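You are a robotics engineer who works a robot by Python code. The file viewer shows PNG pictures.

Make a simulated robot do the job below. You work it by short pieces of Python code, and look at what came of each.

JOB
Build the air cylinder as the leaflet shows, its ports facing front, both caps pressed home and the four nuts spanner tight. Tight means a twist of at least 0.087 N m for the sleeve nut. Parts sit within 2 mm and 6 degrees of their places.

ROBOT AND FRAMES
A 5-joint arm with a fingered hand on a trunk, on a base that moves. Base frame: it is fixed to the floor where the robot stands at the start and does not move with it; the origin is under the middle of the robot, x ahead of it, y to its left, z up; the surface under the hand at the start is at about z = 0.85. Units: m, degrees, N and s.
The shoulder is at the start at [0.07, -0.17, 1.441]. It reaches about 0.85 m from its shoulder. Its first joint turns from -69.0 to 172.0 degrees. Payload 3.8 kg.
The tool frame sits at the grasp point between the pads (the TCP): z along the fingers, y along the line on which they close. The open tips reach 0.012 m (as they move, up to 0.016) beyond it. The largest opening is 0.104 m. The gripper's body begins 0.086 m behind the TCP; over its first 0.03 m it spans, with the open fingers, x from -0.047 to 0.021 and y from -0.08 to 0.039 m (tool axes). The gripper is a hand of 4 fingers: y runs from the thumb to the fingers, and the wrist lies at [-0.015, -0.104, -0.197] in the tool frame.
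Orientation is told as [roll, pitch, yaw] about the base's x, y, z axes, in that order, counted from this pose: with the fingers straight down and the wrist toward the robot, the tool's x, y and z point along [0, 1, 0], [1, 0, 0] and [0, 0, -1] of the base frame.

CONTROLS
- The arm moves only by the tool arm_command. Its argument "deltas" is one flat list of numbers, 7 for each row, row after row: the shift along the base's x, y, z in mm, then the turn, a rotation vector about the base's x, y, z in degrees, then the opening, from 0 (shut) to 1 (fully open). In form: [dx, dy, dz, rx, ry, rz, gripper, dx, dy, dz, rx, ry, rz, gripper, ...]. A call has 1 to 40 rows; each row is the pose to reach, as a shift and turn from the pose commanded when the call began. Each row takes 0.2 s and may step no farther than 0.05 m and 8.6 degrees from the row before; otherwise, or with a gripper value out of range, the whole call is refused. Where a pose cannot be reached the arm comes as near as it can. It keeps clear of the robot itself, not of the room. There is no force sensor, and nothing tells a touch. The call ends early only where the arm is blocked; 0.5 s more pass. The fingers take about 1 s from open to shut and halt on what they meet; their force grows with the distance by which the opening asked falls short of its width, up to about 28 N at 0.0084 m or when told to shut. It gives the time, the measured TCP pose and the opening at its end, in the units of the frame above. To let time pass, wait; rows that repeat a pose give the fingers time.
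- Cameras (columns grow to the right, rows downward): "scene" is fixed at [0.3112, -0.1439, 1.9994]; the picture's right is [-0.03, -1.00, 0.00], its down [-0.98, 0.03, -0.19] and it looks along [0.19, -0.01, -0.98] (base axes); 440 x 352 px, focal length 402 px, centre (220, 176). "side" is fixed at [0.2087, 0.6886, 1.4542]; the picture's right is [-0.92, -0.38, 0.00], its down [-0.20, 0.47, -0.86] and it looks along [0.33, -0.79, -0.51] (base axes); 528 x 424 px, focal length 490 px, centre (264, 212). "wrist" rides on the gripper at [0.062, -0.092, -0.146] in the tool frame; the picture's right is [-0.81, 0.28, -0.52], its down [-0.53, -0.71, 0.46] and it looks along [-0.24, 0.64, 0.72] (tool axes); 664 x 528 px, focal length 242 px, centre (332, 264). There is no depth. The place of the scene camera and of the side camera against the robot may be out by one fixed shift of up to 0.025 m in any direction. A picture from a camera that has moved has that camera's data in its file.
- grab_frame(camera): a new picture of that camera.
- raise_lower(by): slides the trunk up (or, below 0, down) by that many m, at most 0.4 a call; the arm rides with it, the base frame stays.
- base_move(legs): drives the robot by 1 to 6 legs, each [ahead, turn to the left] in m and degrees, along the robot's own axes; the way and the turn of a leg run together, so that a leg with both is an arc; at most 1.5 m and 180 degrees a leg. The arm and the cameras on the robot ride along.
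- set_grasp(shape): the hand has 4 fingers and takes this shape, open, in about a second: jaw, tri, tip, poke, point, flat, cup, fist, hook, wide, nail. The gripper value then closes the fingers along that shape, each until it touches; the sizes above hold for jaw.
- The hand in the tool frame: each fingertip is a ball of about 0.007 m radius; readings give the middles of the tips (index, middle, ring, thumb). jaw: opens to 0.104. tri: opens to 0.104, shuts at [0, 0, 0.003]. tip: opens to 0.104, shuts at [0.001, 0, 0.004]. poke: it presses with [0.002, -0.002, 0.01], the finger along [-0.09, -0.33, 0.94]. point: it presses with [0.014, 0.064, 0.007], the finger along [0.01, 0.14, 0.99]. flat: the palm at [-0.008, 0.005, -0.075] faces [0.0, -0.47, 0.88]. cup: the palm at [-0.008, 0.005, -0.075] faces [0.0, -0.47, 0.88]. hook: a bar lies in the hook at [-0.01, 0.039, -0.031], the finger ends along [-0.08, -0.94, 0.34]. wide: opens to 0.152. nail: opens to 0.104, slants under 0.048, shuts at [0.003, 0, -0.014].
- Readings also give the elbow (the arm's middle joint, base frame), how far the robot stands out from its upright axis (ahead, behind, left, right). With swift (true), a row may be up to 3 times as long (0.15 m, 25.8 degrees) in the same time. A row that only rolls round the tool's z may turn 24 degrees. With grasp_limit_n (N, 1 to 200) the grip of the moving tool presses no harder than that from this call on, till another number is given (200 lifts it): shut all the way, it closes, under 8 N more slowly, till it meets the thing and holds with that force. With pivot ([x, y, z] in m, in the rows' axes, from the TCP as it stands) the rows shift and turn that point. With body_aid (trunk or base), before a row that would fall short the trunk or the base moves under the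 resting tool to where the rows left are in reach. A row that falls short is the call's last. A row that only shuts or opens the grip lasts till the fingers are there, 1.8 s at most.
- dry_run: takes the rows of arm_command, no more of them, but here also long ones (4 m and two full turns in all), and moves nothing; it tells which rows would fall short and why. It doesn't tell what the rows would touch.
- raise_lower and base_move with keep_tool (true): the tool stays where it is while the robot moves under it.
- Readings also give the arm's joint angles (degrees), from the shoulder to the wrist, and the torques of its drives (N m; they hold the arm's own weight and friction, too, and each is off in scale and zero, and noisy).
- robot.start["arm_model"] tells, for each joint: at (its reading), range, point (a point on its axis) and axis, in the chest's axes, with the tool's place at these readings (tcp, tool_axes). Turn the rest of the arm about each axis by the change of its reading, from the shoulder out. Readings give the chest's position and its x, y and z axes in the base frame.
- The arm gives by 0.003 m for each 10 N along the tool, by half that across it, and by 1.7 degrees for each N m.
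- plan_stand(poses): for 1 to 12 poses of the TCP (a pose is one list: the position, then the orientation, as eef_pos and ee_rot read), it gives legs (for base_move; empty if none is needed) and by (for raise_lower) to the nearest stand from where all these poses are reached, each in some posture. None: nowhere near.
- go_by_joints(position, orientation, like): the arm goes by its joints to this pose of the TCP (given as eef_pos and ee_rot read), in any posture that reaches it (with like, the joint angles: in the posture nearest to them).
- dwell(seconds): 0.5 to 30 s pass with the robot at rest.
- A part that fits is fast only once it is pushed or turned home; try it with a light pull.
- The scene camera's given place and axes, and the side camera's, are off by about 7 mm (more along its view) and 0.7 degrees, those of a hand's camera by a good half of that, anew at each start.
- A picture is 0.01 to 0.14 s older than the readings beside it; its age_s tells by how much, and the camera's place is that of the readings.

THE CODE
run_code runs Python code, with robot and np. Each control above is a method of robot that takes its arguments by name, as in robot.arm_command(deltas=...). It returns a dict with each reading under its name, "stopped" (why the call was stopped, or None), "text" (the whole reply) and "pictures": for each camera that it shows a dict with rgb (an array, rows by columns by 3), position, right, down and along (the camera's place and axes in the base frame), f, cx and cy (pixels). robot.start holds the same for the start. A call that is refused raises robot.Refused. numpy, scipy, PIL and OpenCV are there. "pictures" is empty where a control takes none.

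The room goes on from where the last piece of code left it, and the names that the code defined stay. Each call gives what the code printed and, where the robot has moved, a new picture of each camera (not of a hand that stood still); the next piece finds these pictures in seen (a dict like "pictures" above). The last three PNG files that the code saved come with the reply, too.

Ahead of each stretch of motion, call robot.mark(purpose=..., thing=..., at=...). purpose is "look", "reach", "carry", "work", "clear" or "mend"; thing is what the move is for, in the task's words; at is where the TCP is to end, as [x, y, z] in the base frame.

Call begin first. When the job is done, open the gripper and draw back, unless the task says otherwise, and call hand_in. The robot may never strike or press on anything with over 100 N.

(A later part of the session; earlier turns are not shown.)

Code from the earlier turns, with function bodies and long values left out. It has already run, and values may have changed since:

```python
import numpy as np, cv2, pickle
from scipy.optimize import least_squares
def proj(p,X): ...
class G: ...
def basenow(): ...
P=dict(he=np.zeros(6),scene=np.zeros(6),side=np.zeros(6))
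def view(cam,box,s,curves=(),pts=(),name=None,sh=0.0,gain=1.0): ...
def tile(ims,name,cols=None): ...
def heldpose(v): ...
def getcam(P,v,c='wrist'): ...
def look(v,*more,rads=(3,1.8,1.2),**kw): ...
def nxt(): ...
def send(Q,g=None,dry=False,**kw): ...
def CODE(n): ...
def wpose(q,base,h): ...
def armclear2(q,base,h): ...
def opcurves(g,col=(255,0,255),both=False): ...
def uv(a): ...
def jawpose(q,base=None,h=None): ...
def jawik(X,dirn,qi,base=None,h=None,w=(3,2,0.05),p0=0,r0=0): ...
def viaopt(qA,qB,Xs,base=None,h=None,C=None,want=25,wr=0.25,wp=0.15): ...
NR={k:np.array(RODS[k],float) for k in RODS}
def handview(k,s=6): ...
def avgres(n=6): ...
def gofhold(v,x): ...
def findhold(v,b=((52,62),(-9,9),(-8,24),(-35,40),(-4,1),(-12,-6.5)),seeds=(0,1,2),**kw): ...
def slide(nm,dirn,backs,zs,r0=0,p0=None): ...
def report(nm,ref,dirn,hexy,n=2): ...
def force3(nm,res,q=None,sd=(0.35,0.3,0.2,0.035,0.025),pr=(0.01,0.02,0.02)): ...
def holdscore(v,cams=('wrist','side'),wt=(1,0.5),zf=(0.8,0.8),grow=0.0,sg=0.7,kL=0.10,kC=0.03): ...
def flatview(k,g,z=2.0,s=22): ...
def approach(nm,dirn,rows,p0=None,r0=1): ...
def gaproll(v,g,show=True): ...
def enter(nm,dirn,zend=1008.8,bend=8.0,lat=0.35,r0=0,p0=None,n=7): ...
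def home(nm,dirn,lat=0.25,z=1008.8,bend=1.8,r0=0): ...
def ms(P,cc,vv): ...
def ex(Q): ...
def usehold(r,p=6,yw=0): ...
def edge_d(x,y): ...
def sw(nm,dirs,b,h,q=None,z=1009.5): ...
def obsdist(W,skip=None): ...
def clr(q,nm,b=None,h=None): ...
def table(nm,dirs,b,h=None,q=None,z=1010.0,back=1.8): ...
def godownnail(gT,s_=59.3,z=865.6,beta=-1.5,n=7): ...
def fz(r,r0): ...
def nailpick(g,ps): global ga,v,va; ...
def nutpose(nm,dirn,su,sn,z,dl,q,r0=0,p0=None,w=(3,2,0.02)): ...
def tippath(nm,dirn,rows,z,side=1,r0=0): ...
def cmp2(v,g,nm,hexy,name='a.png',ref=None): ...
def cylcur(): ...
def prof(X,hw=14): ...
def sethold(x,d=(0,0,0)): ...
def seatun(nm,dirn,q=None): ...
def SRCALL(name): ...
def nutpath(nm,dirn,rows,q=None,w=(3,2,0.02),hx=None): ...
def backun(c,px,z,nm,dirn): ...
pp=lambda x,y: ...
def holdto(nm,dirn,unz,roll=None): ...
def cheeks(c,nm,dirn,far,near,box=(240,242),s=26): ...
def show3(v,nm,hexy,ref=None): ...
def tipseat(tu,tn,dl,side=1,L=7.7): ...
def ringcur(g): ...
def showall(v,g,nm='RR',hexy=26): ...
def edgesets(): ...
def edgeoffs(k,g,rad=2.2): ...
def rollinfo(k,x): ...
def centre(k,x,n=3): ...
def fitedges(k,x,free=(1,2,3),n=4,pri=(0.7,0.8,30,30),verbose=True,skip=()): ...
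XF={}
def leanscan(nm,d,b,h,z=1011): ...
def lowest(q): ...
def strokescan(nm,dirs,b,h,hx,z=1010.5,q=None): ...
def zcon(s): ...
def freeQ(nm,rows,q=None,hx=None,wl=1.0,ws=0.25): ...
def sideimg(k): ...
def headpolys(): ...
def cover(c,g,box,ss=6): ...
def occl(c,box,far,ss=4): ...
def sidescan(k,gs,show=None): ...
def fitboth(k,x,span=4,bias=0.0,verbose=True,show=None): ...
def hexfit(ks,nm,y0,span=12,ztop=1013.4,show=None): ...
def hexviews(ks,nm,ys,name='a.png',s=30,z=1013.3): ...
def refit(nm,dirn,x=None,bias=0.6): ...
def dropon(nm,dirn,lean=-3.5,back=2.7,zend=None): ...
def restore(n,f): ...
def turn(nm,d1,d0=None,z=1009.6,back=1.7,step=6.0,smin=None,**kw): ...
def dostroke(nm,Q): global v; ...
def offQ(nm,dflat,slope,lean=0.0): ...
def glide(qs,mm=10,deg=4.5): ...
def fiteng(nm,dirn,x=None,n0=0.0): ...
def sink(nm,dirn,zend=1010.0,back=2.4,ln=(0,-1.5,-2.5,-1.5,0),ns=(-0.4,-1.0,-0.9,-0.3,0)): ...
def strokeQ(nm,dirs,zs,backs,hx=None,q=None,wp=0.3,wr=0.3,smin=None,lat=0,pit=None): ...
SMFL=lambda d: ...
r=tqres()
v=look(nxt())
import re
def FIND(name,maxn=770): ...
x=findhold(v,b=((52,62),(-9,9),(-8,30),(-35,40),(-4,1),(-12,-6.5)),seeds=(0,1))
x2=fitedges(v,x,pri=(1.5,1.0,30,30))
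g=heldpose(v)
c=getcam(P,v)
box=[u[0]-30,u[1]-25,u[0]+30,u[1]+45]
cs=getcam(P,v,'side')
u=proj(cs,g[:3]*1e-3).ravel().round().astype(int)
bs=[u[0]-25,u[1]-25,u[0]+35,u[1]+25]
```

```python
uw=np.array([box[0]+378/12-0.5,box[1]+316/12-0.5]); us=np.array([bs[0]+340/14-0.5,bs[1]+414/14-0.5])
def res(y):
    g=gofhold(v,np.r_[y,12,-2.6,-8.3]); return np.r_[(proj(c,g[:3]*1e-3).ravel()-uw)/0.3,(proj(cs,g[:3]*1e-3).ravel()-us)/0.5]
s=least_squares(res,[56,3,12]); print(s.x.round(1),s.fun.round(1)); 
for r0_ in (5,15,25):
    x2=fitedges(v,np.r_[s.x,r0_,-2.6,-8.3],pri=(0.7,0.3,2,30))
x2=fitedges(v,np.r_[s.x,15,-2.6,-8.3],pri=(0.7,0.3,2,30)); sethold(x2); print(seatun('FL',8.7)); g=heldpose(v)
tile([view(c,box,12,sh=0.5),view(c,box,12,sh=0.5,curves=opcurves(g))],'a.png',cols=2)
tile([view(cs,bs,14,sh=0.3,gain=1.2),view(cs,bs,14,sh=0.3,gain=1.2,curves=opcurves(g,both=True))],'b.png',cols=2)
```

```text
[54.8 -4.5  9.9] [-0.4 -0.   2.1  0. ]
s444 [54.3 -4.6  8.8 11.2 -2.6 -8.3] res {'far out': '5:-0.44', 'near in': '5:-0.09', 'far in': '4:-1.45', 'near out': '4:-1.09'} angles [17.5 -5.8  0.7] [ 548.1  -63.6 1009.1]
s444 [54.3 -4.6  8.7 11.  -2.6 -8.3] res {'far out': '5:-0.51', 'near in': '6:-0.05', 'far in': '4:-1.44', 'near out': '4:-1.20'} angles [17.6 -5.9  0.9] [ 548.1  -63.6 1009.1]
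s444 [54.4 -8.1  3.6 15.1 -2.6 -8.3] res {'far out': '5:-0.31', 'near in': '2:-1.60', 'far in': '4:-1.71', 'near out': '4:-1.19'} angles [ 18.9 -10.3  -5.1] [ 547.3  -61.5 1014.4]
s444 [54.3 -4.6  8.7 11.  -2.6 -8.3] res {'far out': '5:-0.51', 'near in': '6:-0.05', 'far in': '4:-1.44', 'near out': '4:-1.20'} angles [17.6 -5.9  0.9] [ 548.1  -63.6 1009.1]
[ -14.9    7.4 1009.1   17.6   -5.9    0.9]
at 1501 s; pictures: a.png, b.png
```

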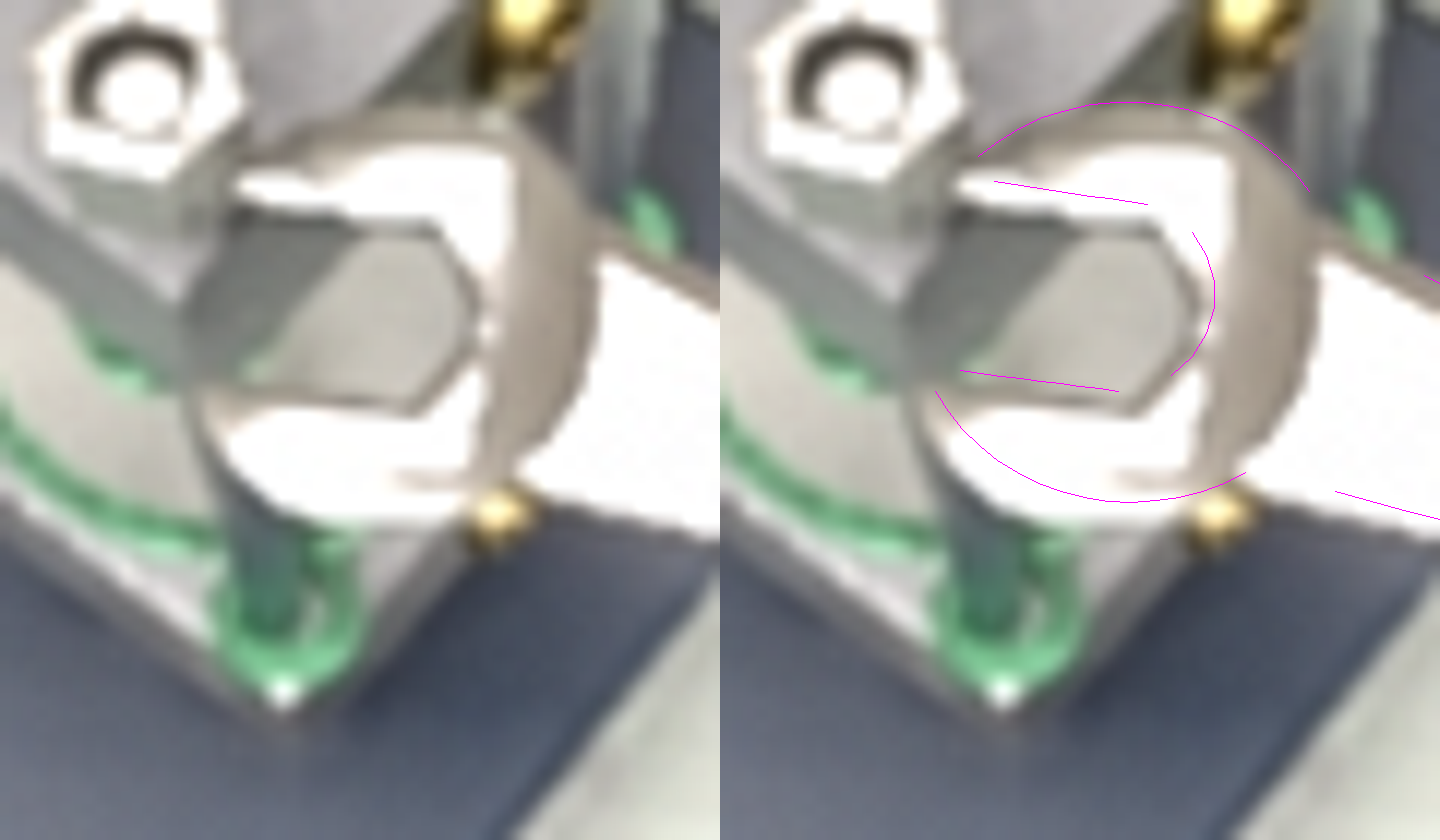

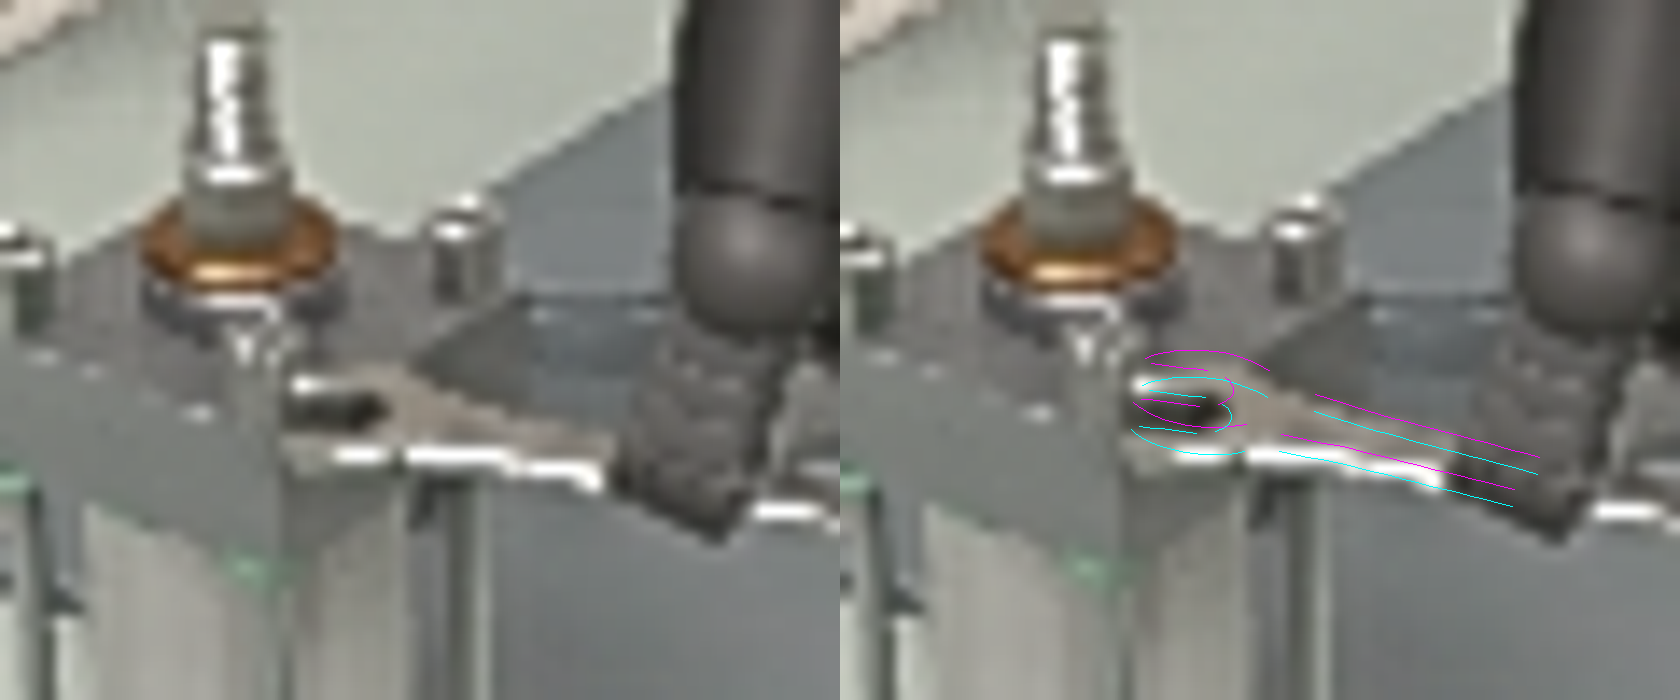

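```python
print(FIND('strokescan')); print(FIND('leanscan')); print(FIND('jawik'))
bb=basenow(); hx=np.array([55.3,-3.3,11.5,14,-2.6,-8.3]); sethold(hx); print(seatun('FL',8.7),bb)
print(strokescan('RL',[164,148,133,118,103,90,80,73],bb,G.h,hx,z=1010.3)); sethold(hx); print(leanscan('RL',164,bb,G.h),leanscan('RL',135,bb,G.h),leanscan('RL',104,bb,G.h))
sethold(hx)
for d in (164.5,104.5):
    qH,a,e=jawik(np.r_[NR['RL']-4.5*uv(d)+1.3*uv(d+90),1030],d,np.array([-10,50,90,-60,0.]),w=(3,2,0.02),r0=-3,p0=40); print(d,qH.round(1),a.round(1),round(e,2),np.round(clr(qH,None),1))
```

```text
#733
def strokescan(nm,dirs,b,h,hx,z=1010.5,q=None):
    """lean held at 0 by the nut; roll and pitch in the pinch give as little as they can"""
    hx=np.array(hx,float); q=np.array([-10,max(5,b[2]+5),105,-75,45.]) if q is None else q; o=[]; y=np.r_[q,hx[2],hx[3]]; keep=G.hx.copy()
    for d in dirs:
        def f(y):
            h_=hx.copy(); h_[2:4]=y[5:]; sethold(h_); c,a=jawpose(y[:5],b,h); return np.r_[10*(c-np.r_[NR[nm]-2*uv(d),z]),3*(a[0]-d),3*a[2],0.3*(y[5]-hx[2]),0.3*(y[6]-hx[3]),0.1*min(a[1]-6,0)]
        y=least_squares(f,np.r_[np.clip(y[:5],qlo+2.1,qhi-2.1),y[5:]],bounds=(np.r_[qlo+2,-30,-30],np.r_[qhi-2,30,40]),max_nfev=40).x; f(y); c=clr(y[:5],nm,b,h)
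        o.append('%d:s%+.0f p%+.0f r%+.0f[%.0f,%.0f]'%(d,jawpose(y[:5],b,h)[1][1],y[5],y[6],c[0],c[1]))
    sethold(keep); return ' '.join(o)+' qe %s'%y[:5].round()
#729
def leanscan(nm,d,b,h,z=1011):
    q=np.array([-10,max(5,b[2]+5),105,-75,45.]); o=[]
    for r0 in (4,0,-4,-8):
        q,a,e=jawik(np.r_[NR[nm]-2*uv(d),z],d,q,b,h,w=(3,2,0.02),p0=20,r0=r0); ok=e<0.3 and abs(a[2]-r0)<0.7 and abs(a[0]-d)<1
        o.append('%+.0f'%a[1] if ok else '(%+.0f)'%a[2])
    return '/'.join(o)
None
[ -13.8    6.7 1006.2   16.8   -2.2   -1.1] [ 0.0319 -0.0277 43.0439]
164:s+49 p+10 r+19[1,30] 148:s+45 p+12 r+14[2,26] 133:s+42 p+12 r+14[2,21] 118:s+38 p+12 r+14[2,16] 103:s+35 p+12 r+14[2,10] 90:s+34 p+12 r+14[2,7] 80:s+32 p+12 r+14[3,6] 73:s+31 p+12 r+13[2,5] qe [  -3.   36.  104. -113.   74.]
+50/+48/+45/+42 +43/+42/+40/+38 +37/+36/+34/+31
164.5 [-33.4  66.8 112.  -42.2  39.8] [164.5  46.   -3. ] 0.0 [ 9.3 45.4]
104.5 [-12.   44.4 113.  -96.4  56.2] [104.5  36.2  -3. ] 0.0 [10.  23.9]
at 1501 s; pictures: none, as the robot has not moved
```

```python
sethold(hx)
qH,a,e=jawik(np.r_[NR['RL']-4.0*uv(164.5)+1.3*uv(254.5),1031],164.5,np.array([-33,66,112,-42,40.]),w=(3,2,0.02),r0=-3,p0=45); print(qH.round(1),a.round(1),e)
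c0,a0=jawpose(G.q)
qA,a,e=jawik(c0+np.array([-5,-0.5,5.]),a0[0]+2,G.q,w=(3,2,0.3),r0=a0[2],p0=a0[1]); print(qA.round(1),a.round(1),e)
W=viaopt(qA,qH,[(543,-66,1030),(553,-69,1052),(572,-70,1064),(593,-71,1062),(608,-77,1048)],wr=0.3,wp=0.05)
for q in W: c_,a=jawpose(q); print(q.round(),c_.round(),a.round(),np.round(clr(q,None)),round(armclear2(q,bb,G.h)[0]))
Q,cl=glide([qA]+W); print([int(clr(q,None)[1]) for q in Q])
```

```text
[-33.7  67.2 112.2 -42.3  40.3] [164.5  45.9  -3. ] 7.656058448372612e-07
[ -15.4   24.4  119.7 -112.6  142.8] [18.8 -2.6 -1.1] 0.00012890427600853452
[ -21.   32.  126. -108.  124.] [ 543.  -66. 1030.] [43.  2. -7.] [16. 38.] 135
[ -26.   43.  129. -101.  106.] [ 553.  -69. 1052.] [ 69.  10. -13.] [22. 43.] 139
[-28.  53. 128. -91.  89.] [ 572.  -70. 1063.] [ 95.  22. -16.] [22. 40.] 136
[-30.  60. 124. -77.  73.] [ 593.  -71. 1062.] [120.  33. -14.] [17. 41.] 126
[-32.  65. 118. -60.  56.] [ 608.  -77. 1048.] [143.  41.  -9.] [18. 43.] 112
[-34.  67. 112. -42.  40.] [ 611.  -82. 1031.] [165.  46.  -3.] [10. 46.] 98
rows 27 clear [ 3.1 35.2] [3, 4, 4, 8, 12, 16, 21, 24, 22, 22, 20, 19, 20, 22, 20, 18, 17, 17, 15, 14, 15, 18, 18, 19, 15, 12, 10]
[48, 46, 42, 39, 38, 37, 35, 36, 40, 42, 38, 37, 37, 39, 38, 37, 38, 40, 40, 39, 40, 42, 42, 42, 43, 44, 45]
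at 1501 s; pictures: none, as the robot has not moved
```

```python
robot.mark(purpose='carry',thing='spanner',at=list(wpose(Q[-1],bb,G.h)[0]*1e-3)); send(Q,0)
v=look(nxt(),rads=(8,5,3,1.8,1.2)); print(v,G.w,G.h)
x=findhold(v,b=((52,60),(-6,6),(-2,24),(-15,35),(-3.2,-2),(-9,-7.6)),seeds=(0,1))
refit('RL',164.5,x); box=show3(v,'RL',14.5,'s444')
```

```text
n 172 med|r| 0.17
s445 [-0.11 -0.7   0.17 -0.03 -0.07  0.03] +- [0.24 0.1  0.13 0.02 0.06 0.03]
corr mm [-0.72  1.02  2.51] deg [0.13 0.01 0.19]
s445 0.0045 1.4793
score 1.582 [54.  -3.4  8.4 34.9 -2.9 -8.2] seat [56.2 -7.3  0.5]
score 1.583 [54.  -3.1  9.2 33.1 -3.1 -8.6] seat [56.1 -7.1  0.7]
hold [55.9 -2.  13.3 19.3 -3.1 -8.6] seat [  -3.4    0.1 1029.1  167.5   49.3   -6.6]
box [np.int64(216), np.int64(265)]
at 1507 s; pictures: scene, wrist, side, a.png, b.png, c.png
```

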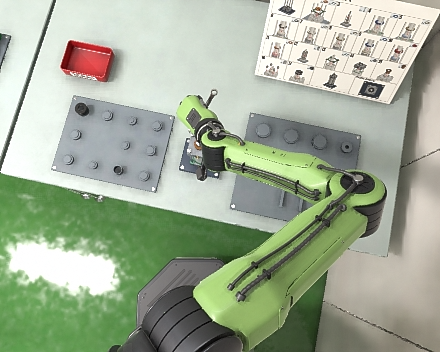

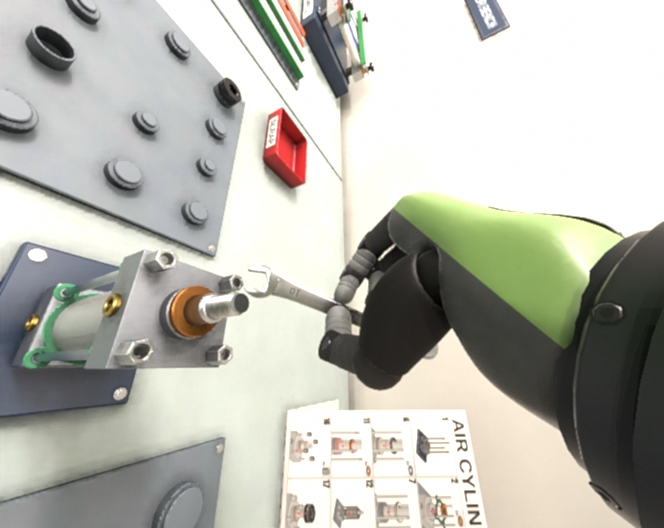

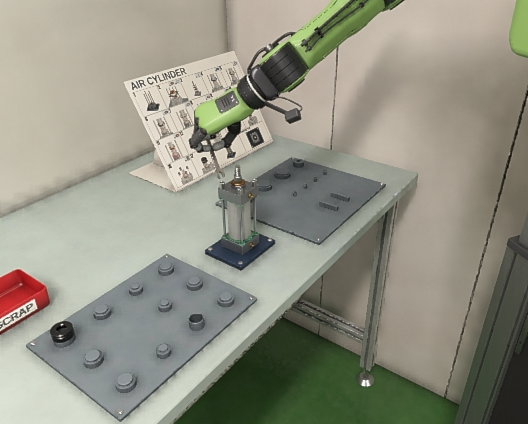

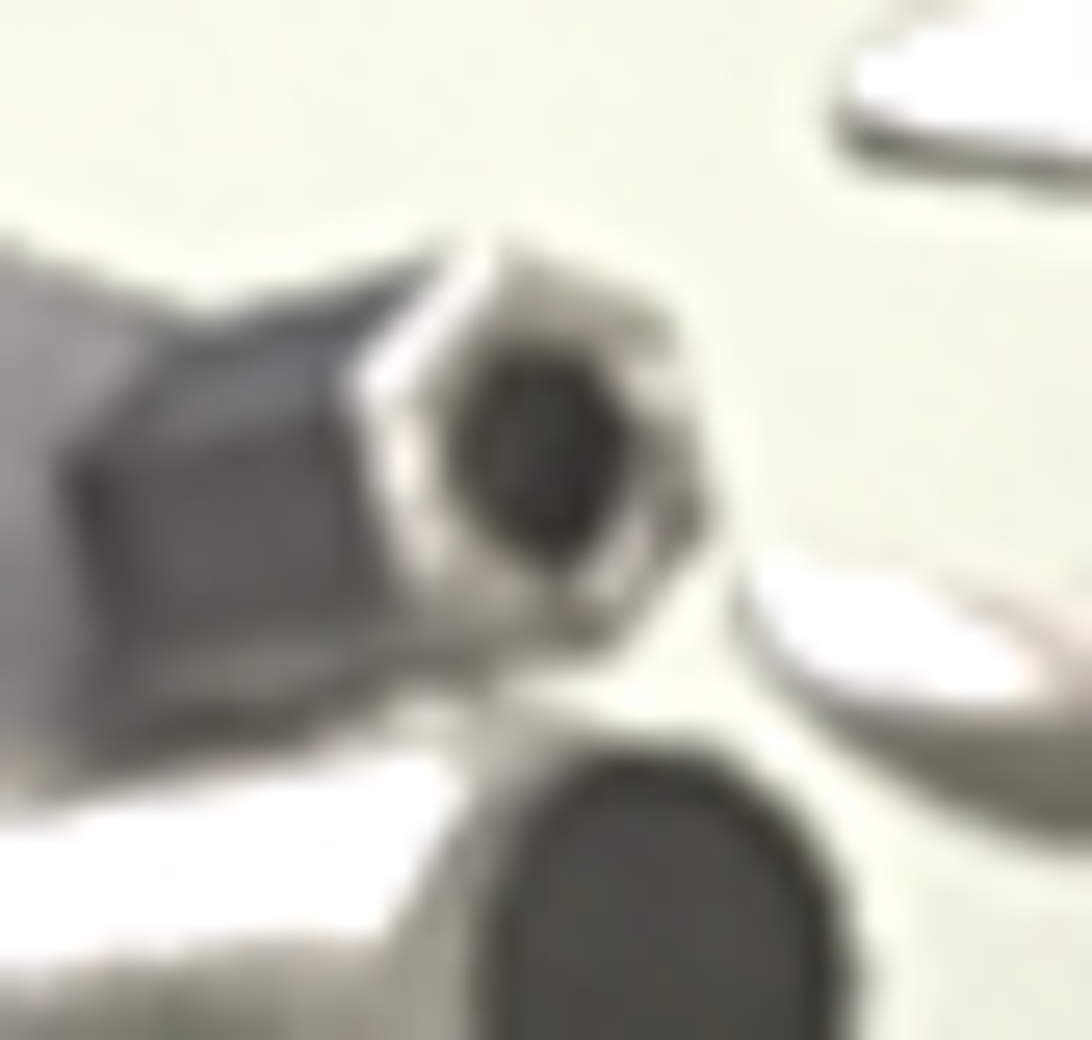

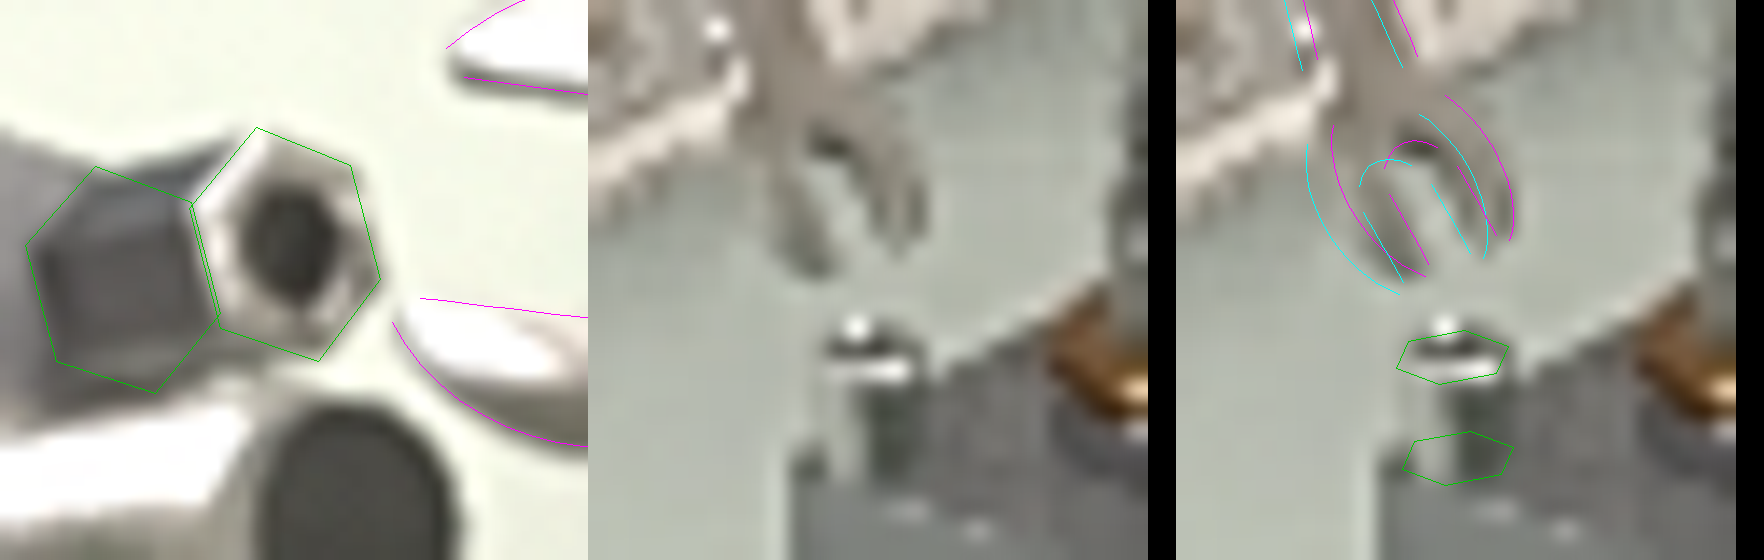

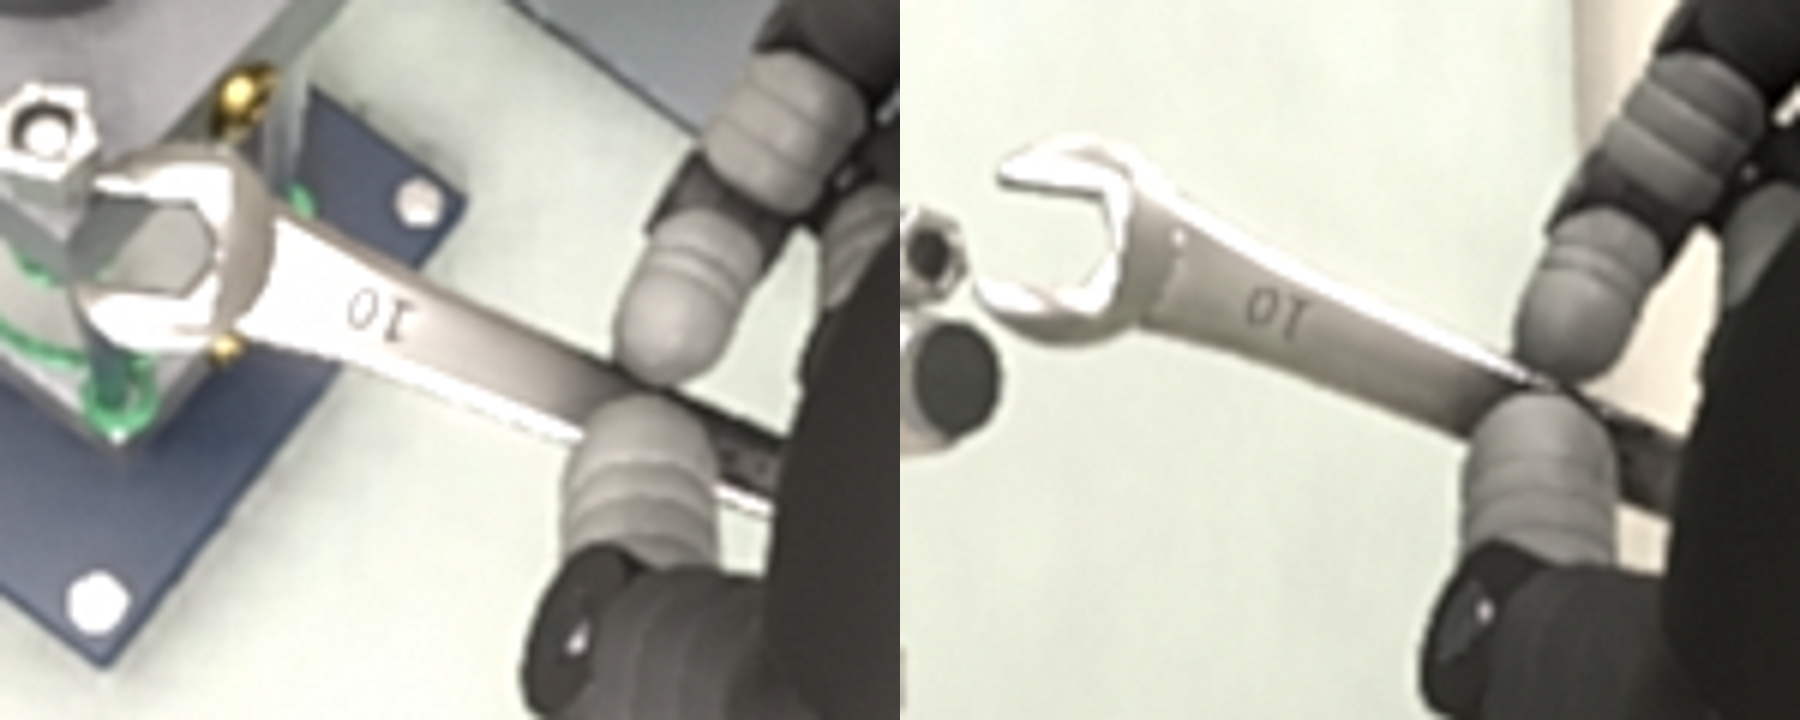

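```python
print(FIND('sidescan'))
xb=G.hx.copy()
for r_ in (7,11,15,19,23,27,31):
    x=xb.copy(); x[3]=r_
    best=None
    for yw in (-4,-3,-2,-1,0,1):
        x1=x.copy(); x1[1]=yw; x1[2]+=1.5*(yw+2); x1=fitedges(v,x1,pri=(1.5,0.02,30,0.02),verbose=False); s=sidescan(v,[gofhold(v,x1)],None)[0]
        if best is None or s>best[0]: best=(s,x1)
    print(r_,round(best[0],1),end=' '); fitedges(v,best[1],pri=(0.5,0.02,30,0.02))
sethold(xb)
```

```text
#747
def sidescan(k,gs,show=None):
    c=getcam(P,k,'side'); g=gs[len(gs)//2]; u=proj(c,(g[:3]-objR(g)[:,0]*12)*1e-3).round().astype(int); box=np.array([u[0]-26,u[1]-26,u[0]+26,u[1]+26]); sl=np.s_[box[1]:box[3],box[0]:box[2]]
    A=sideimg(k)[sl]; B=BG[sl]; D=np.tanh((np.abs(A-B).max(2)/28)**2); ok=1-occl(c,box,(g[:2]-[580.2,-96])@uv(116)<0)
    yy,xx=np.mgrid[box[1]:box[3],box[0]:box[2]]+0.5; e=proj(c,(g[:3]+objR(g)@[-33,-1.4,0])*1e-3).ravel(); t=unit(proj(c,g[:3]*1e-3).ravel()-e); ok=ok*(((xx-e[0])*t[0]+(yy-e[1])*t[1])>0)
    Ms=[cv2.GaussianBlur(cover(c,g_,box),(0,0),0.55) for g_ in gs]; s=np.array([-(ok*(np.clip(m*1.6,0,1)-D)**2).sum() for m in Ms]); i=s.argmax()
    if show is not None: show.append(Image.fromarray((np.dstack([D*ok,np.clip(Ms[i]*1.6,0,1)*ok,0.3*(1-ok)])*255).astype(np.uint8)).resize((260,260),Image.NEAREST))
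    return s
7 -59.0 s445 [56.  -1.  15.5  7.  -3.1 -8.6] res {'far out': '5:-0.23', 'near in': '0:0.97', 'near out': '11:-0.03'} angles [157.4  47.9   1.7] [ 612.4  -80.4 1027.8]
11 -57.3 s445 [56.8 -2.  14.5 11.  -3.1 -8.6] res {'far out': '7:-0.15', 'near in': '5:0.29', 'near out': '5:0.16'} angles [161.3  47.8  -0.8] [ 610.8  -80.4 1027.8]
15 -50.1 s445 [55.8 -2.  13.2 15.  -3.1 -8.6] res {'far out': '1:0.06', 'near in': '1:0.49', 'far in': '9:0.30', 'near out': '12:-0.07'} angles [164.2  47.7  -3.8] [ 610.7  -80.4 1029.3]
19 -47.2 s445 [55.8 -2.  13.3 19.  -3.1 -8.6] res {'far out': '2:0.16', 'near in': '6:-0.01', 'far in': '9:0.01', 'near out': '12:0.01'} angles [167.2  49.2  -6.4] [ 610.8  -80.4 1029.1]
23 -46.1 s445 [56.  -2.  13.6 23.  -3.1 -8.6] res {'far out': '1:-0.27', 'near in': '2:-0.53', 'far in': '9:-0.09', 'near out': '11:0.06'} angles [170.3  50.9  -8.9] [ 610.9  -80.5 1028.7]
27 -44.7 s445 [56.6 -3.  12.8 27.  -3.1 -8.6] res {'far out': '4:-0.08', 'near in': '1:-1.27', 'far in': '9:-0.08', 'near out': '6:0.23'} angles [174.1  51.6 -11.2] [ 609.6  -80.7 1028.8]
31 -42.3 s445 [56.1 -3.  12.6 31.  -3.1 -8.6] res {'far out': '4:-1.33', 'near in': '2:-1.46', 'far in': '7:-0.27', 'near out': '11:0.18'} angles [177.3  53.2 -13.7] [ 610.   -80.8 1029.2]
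at 1507 s; pictures: none, as the robot has not moved
```

```python
x=xb.copy(); x[3]=20; x[1]=-2.1; sethold(x); XFREE=G.hx.copy(); print(seatun('RL',164.5)); ref=v
dropon('RL',164.5,back=2.9); v=look(nxt()); print(np.array(G.r['fingertips'])[[0,3]]*1e3,G.w,'if free:',seatun('RL',164.5))
refit('RL',164.5); box=show3(v,'RL',14.5,ref)
```

```text
[  -3.4    0.1 1029.1  168.1   49.5   -7. ]
slope 52, touches at 1020.2
end [164.5  52.9   0.6] [-23.6  53.1 112.4 -55.7  19.7] clear [ 3.9 32.4] step 5.5
n 169 med|r| 0.13
s446 [ 0.43  0.02 -0.24 -0.04 -0.03 -0.06] +- [0.22 0.1  0.12 0.03 0.06 0.03]
corr mm [-0.18  1.82  1.68] deg [0.04 0.11 0.25]
[[  4.4   7.  -14.4]
 [  3.2 -12.1 -15.3]] 0.0034 if free: [  -3.1   -0.7 1012.4  164.6   52.9    0.7]
hold [54.3 -6.   4.4  4.2 -3.1 -8.6] seat [   3.1    0.2 1019.8  156.6   40.4   10.8]
box [np.int64(235), np.int64(262)]
at 1510 s; pictures: scene, wrist, side, a.png, b.png, c.png
```

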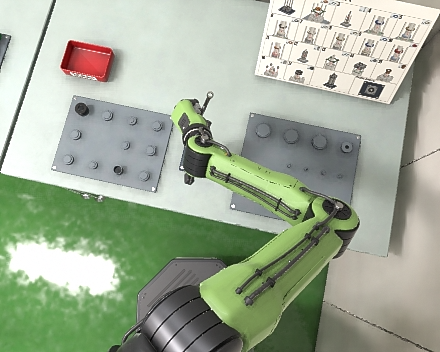

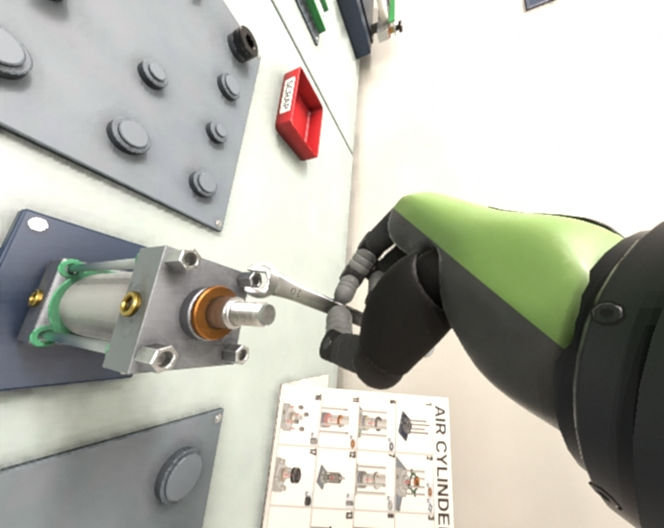

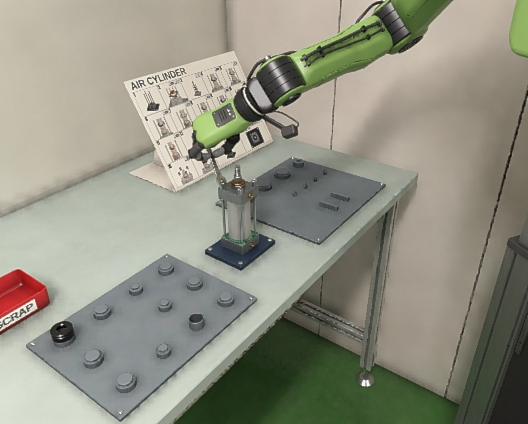

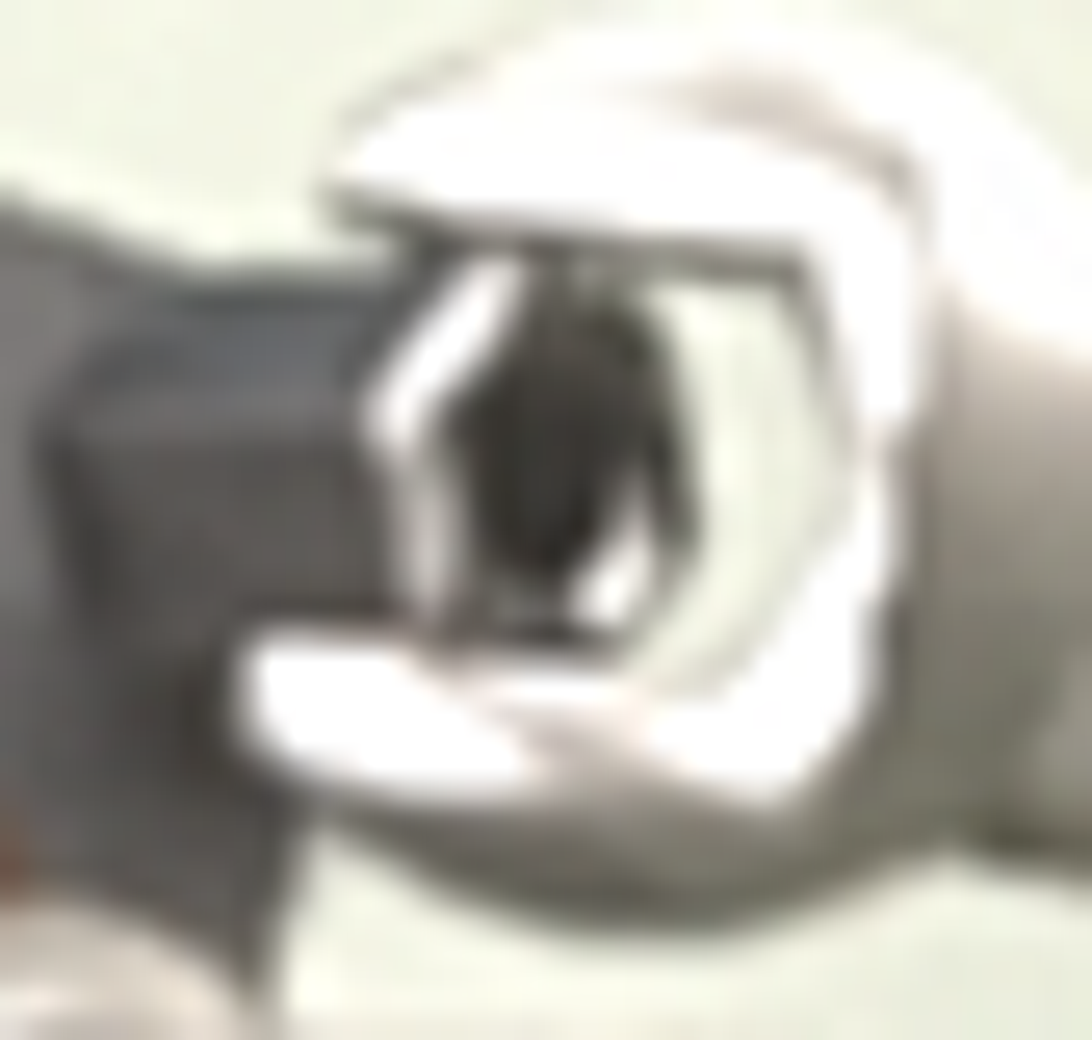

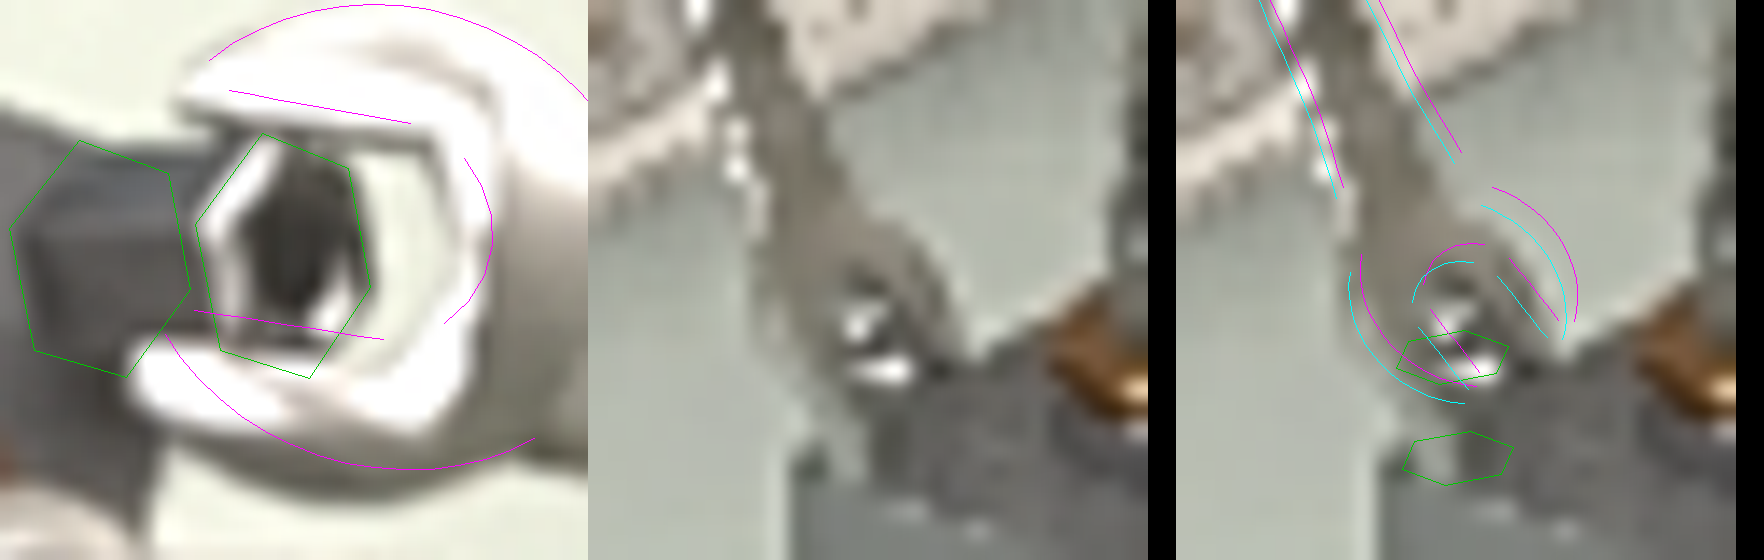

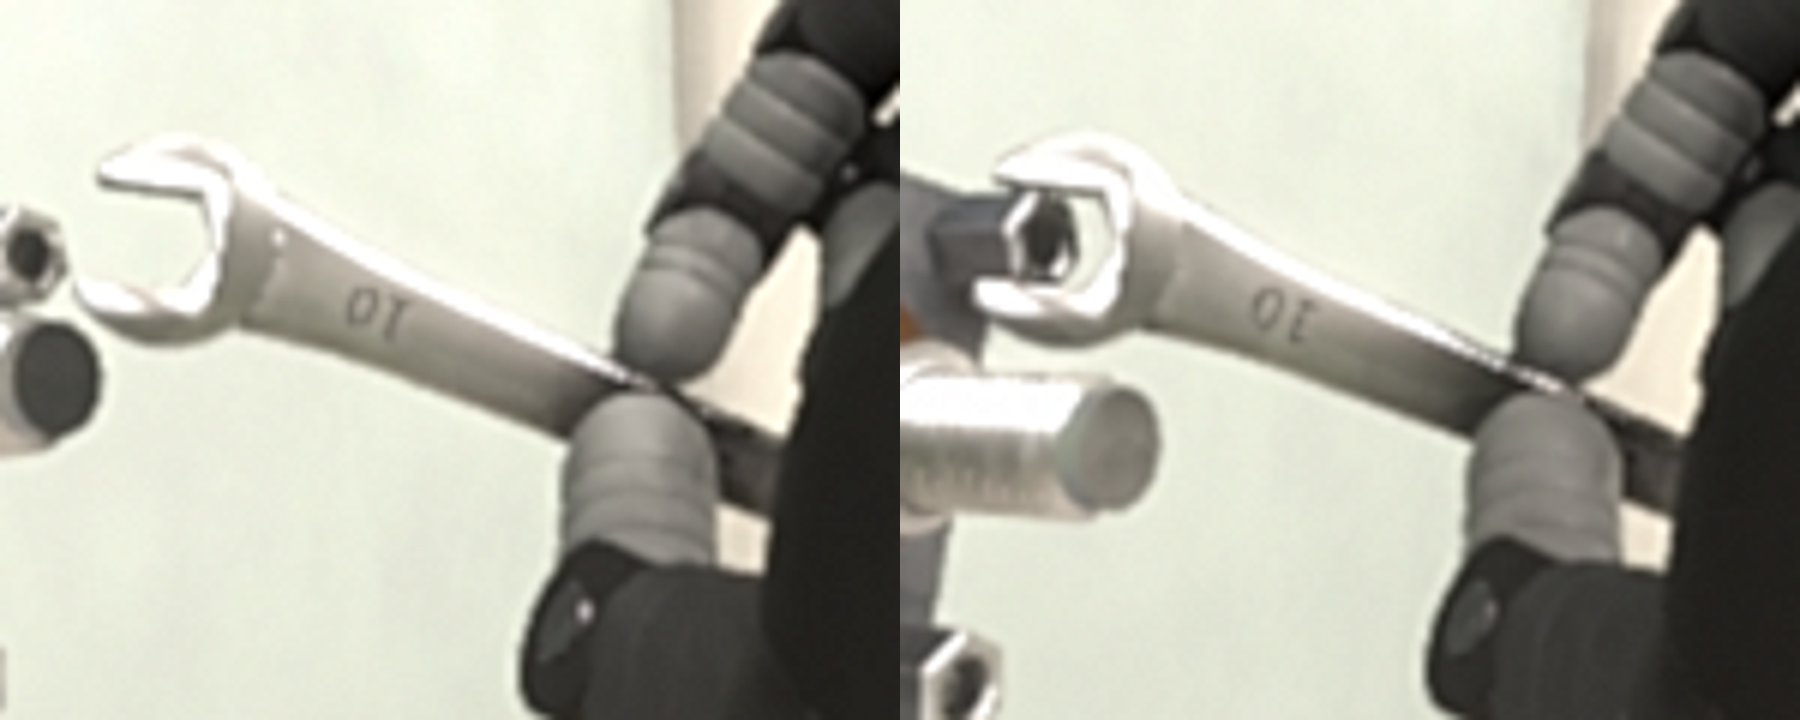

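```python
sethold(XFREE); x=fitedges(v,XFREE,pri=(0.7,0.1,30,30)); sethold(x); print(seatun('RL',164.5))
fiteng('RL',164.5,XFREE); box=show3(v,'RL',14.5,ref)
print([ (k,np.round(P[k]['fingertips'],4)[[0,3]].tolist()) for k in ('s445',v) if 'fingertips' in P[k]] if isinstance(P[v],dict) else '')
r=avgres(2); print(r.round(2)); print(force3('RL',r.mean(0)))
```

```text
s446 [55.6 -2.1 15.1 -3.3 -3.1 -8.6] res {'far out': '3:-1.11', 'near in': '0:-1.23', 'far in': '4:-0.27', 'near out': '10:-0.06'} angles [146.   51.   15.6] [ 611.5  -80.4 1011.8]
[  -4.1   -0.2 1011.8  146.    51.    15.6]
on the nut: hold [54.4 -4.7  6.6  6.1 -3.1 -8.6] seat [   1.4   -0.3 1018.2  156.5   43.     9.1]
box [np.int64(235), np.int64(262)]
Traceback (most recent call last):
  File "code775", line 3, in <module>
    print([ (k,np.round(P[k]['fingertips'],4)[[0,3]].tolist()) for k in ('s445',v) if 'fingertips' in P[k]] if isinstance(P[v],dict) else '')
                                                                                                                          ~^^^
KeyError: 's446'
at 1510 s; pictures: a.png, b.png, c.png
```

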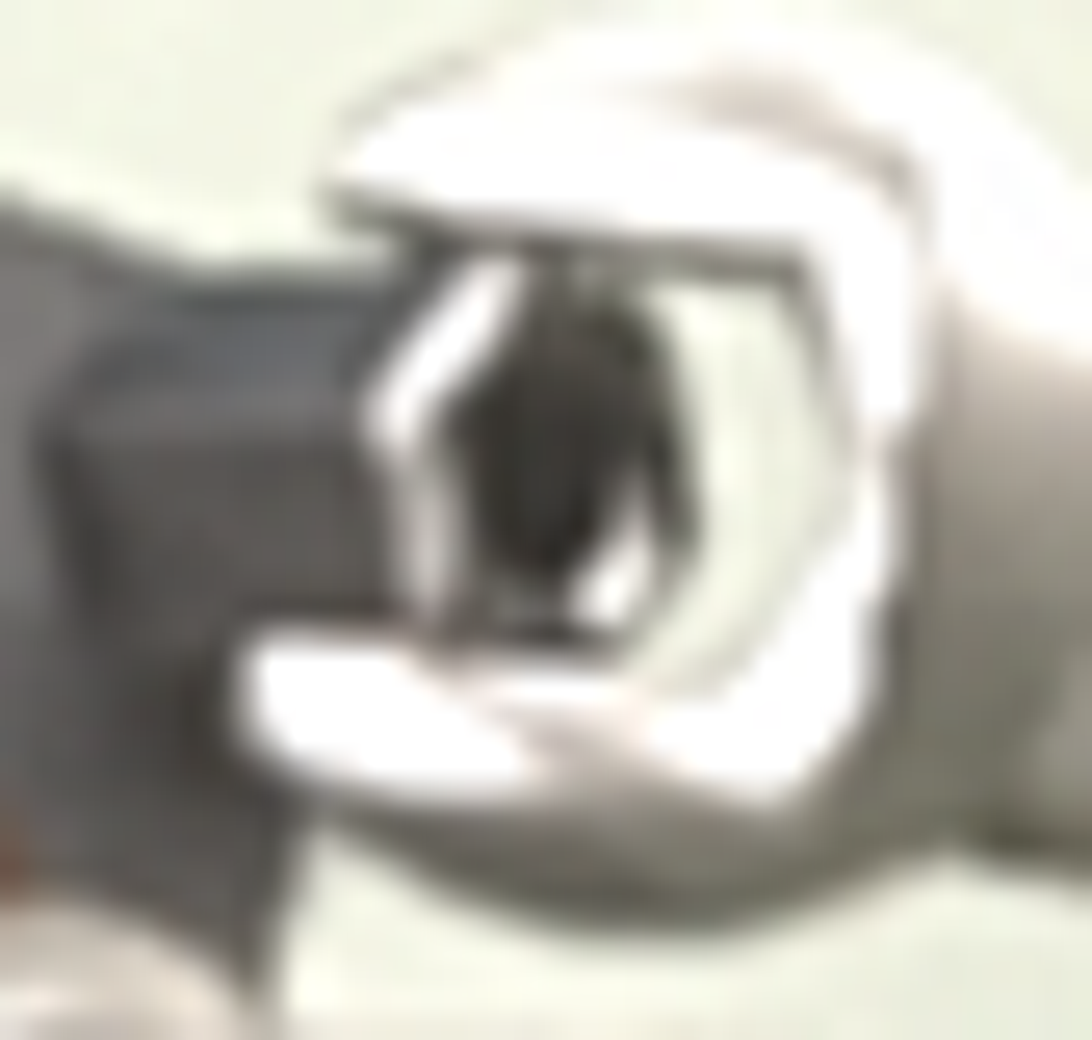

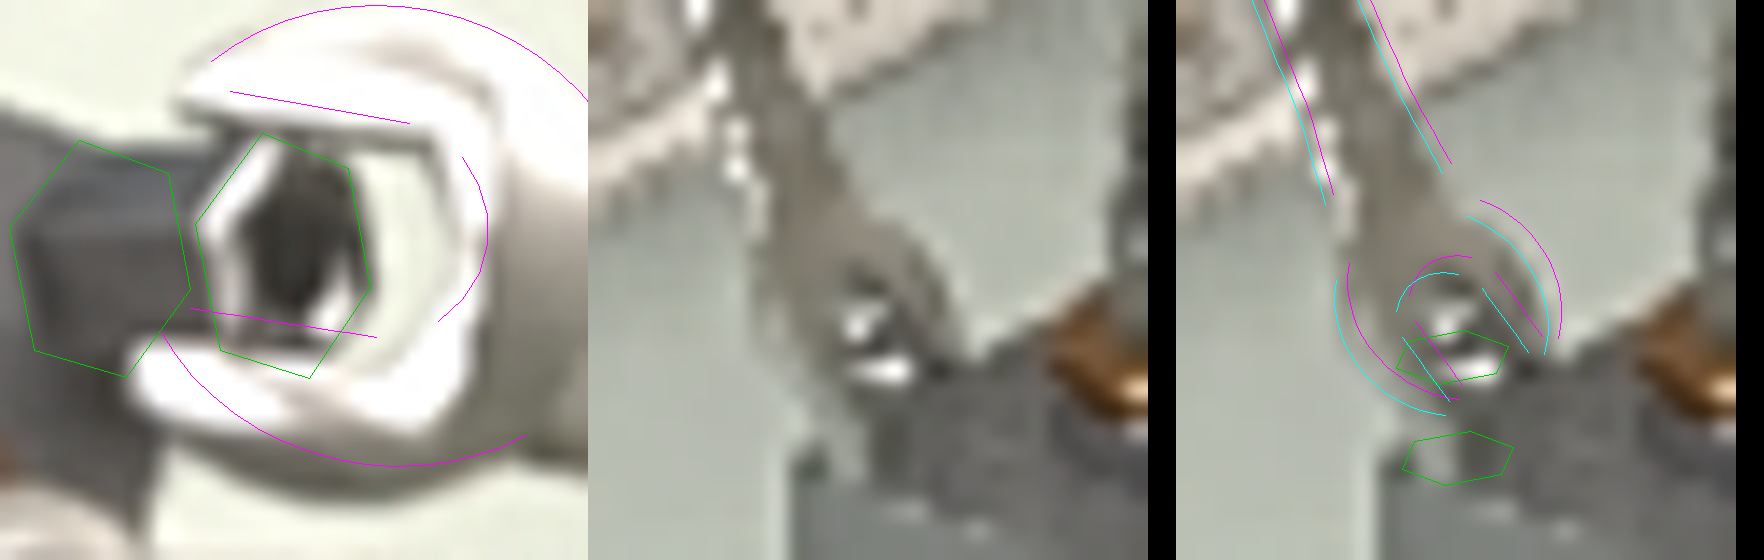

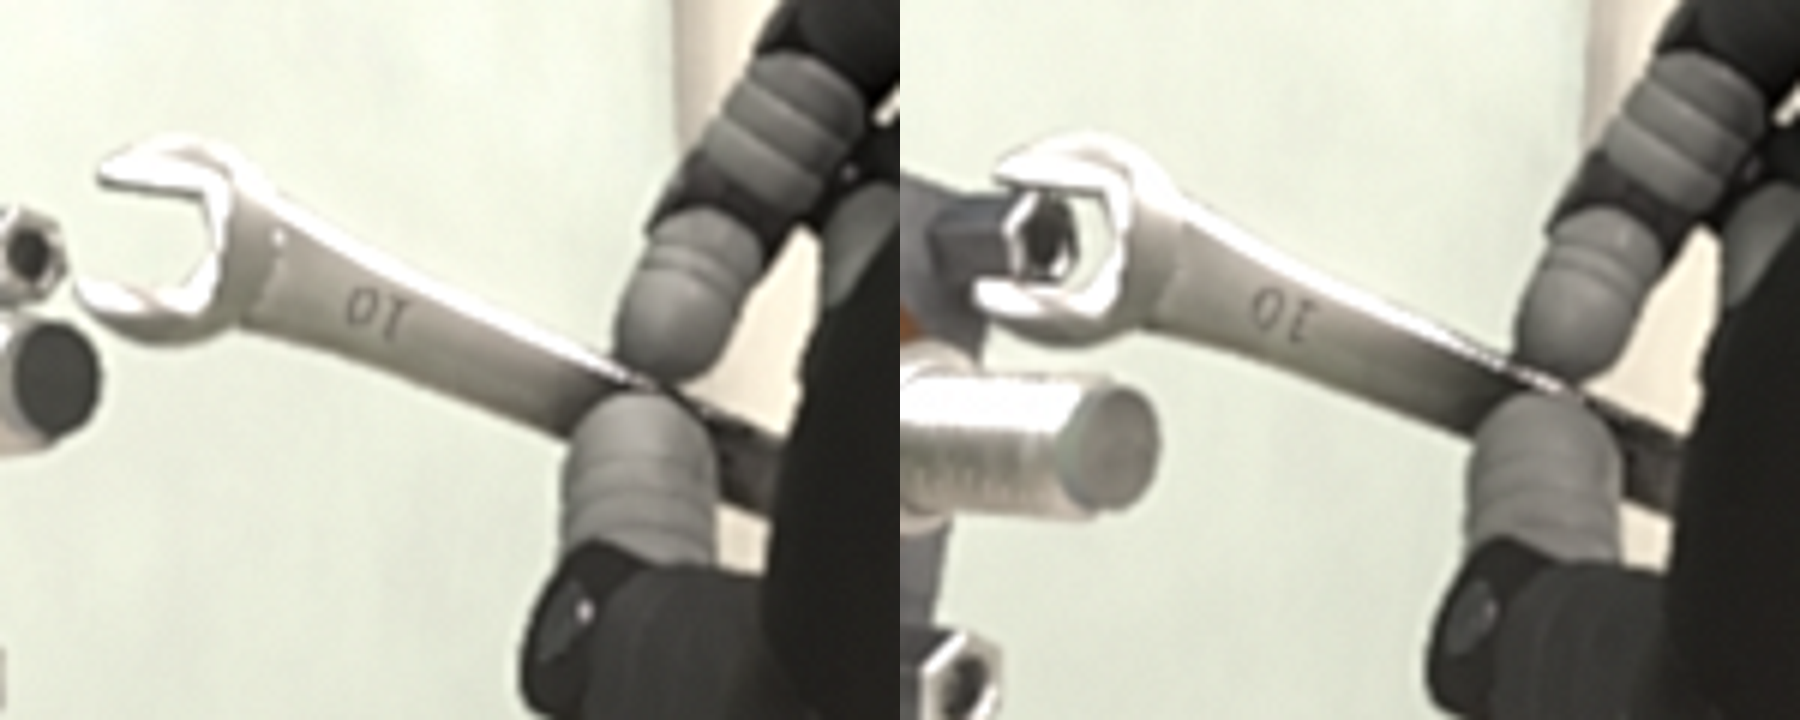

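```python
sethold(XFREE); XF[v]=XFREE.copy(); print(seatun('RL',164.5)); box=show3(v,'RL',14.5,ref)
bx=[235,255,300,310]
A=[view(getcam(P,k),bx,13,sh=0.5,curves=opcurves(gofhold(k,XFREE))) for k in (ref,v)]
tile(A,'c.png',cols=2)
r=avgres(2); print(r.round(2)); print(force3('RL',r.mean(0)))
```

```text
[  -3.1   -0.7 1012.4  164.6   52.9    0.7]
box [np.int64(235), np.int64(262)]
[[ 2.02  0.5   0.04  0.02 -0.08]
 [ 0.43  0.4   0.16  0.04 -0.03]]
twist -0.017 +- 0.016 | F tang -0.4 in -1.2 up 1.6 (+-[0.4 0.6 0.7]) left over [ 0.39 -0.37  0.01 -0.   -0.01]
at 1511 s; pictures: scene, wrist, side, a.png, b.png, c.png
```

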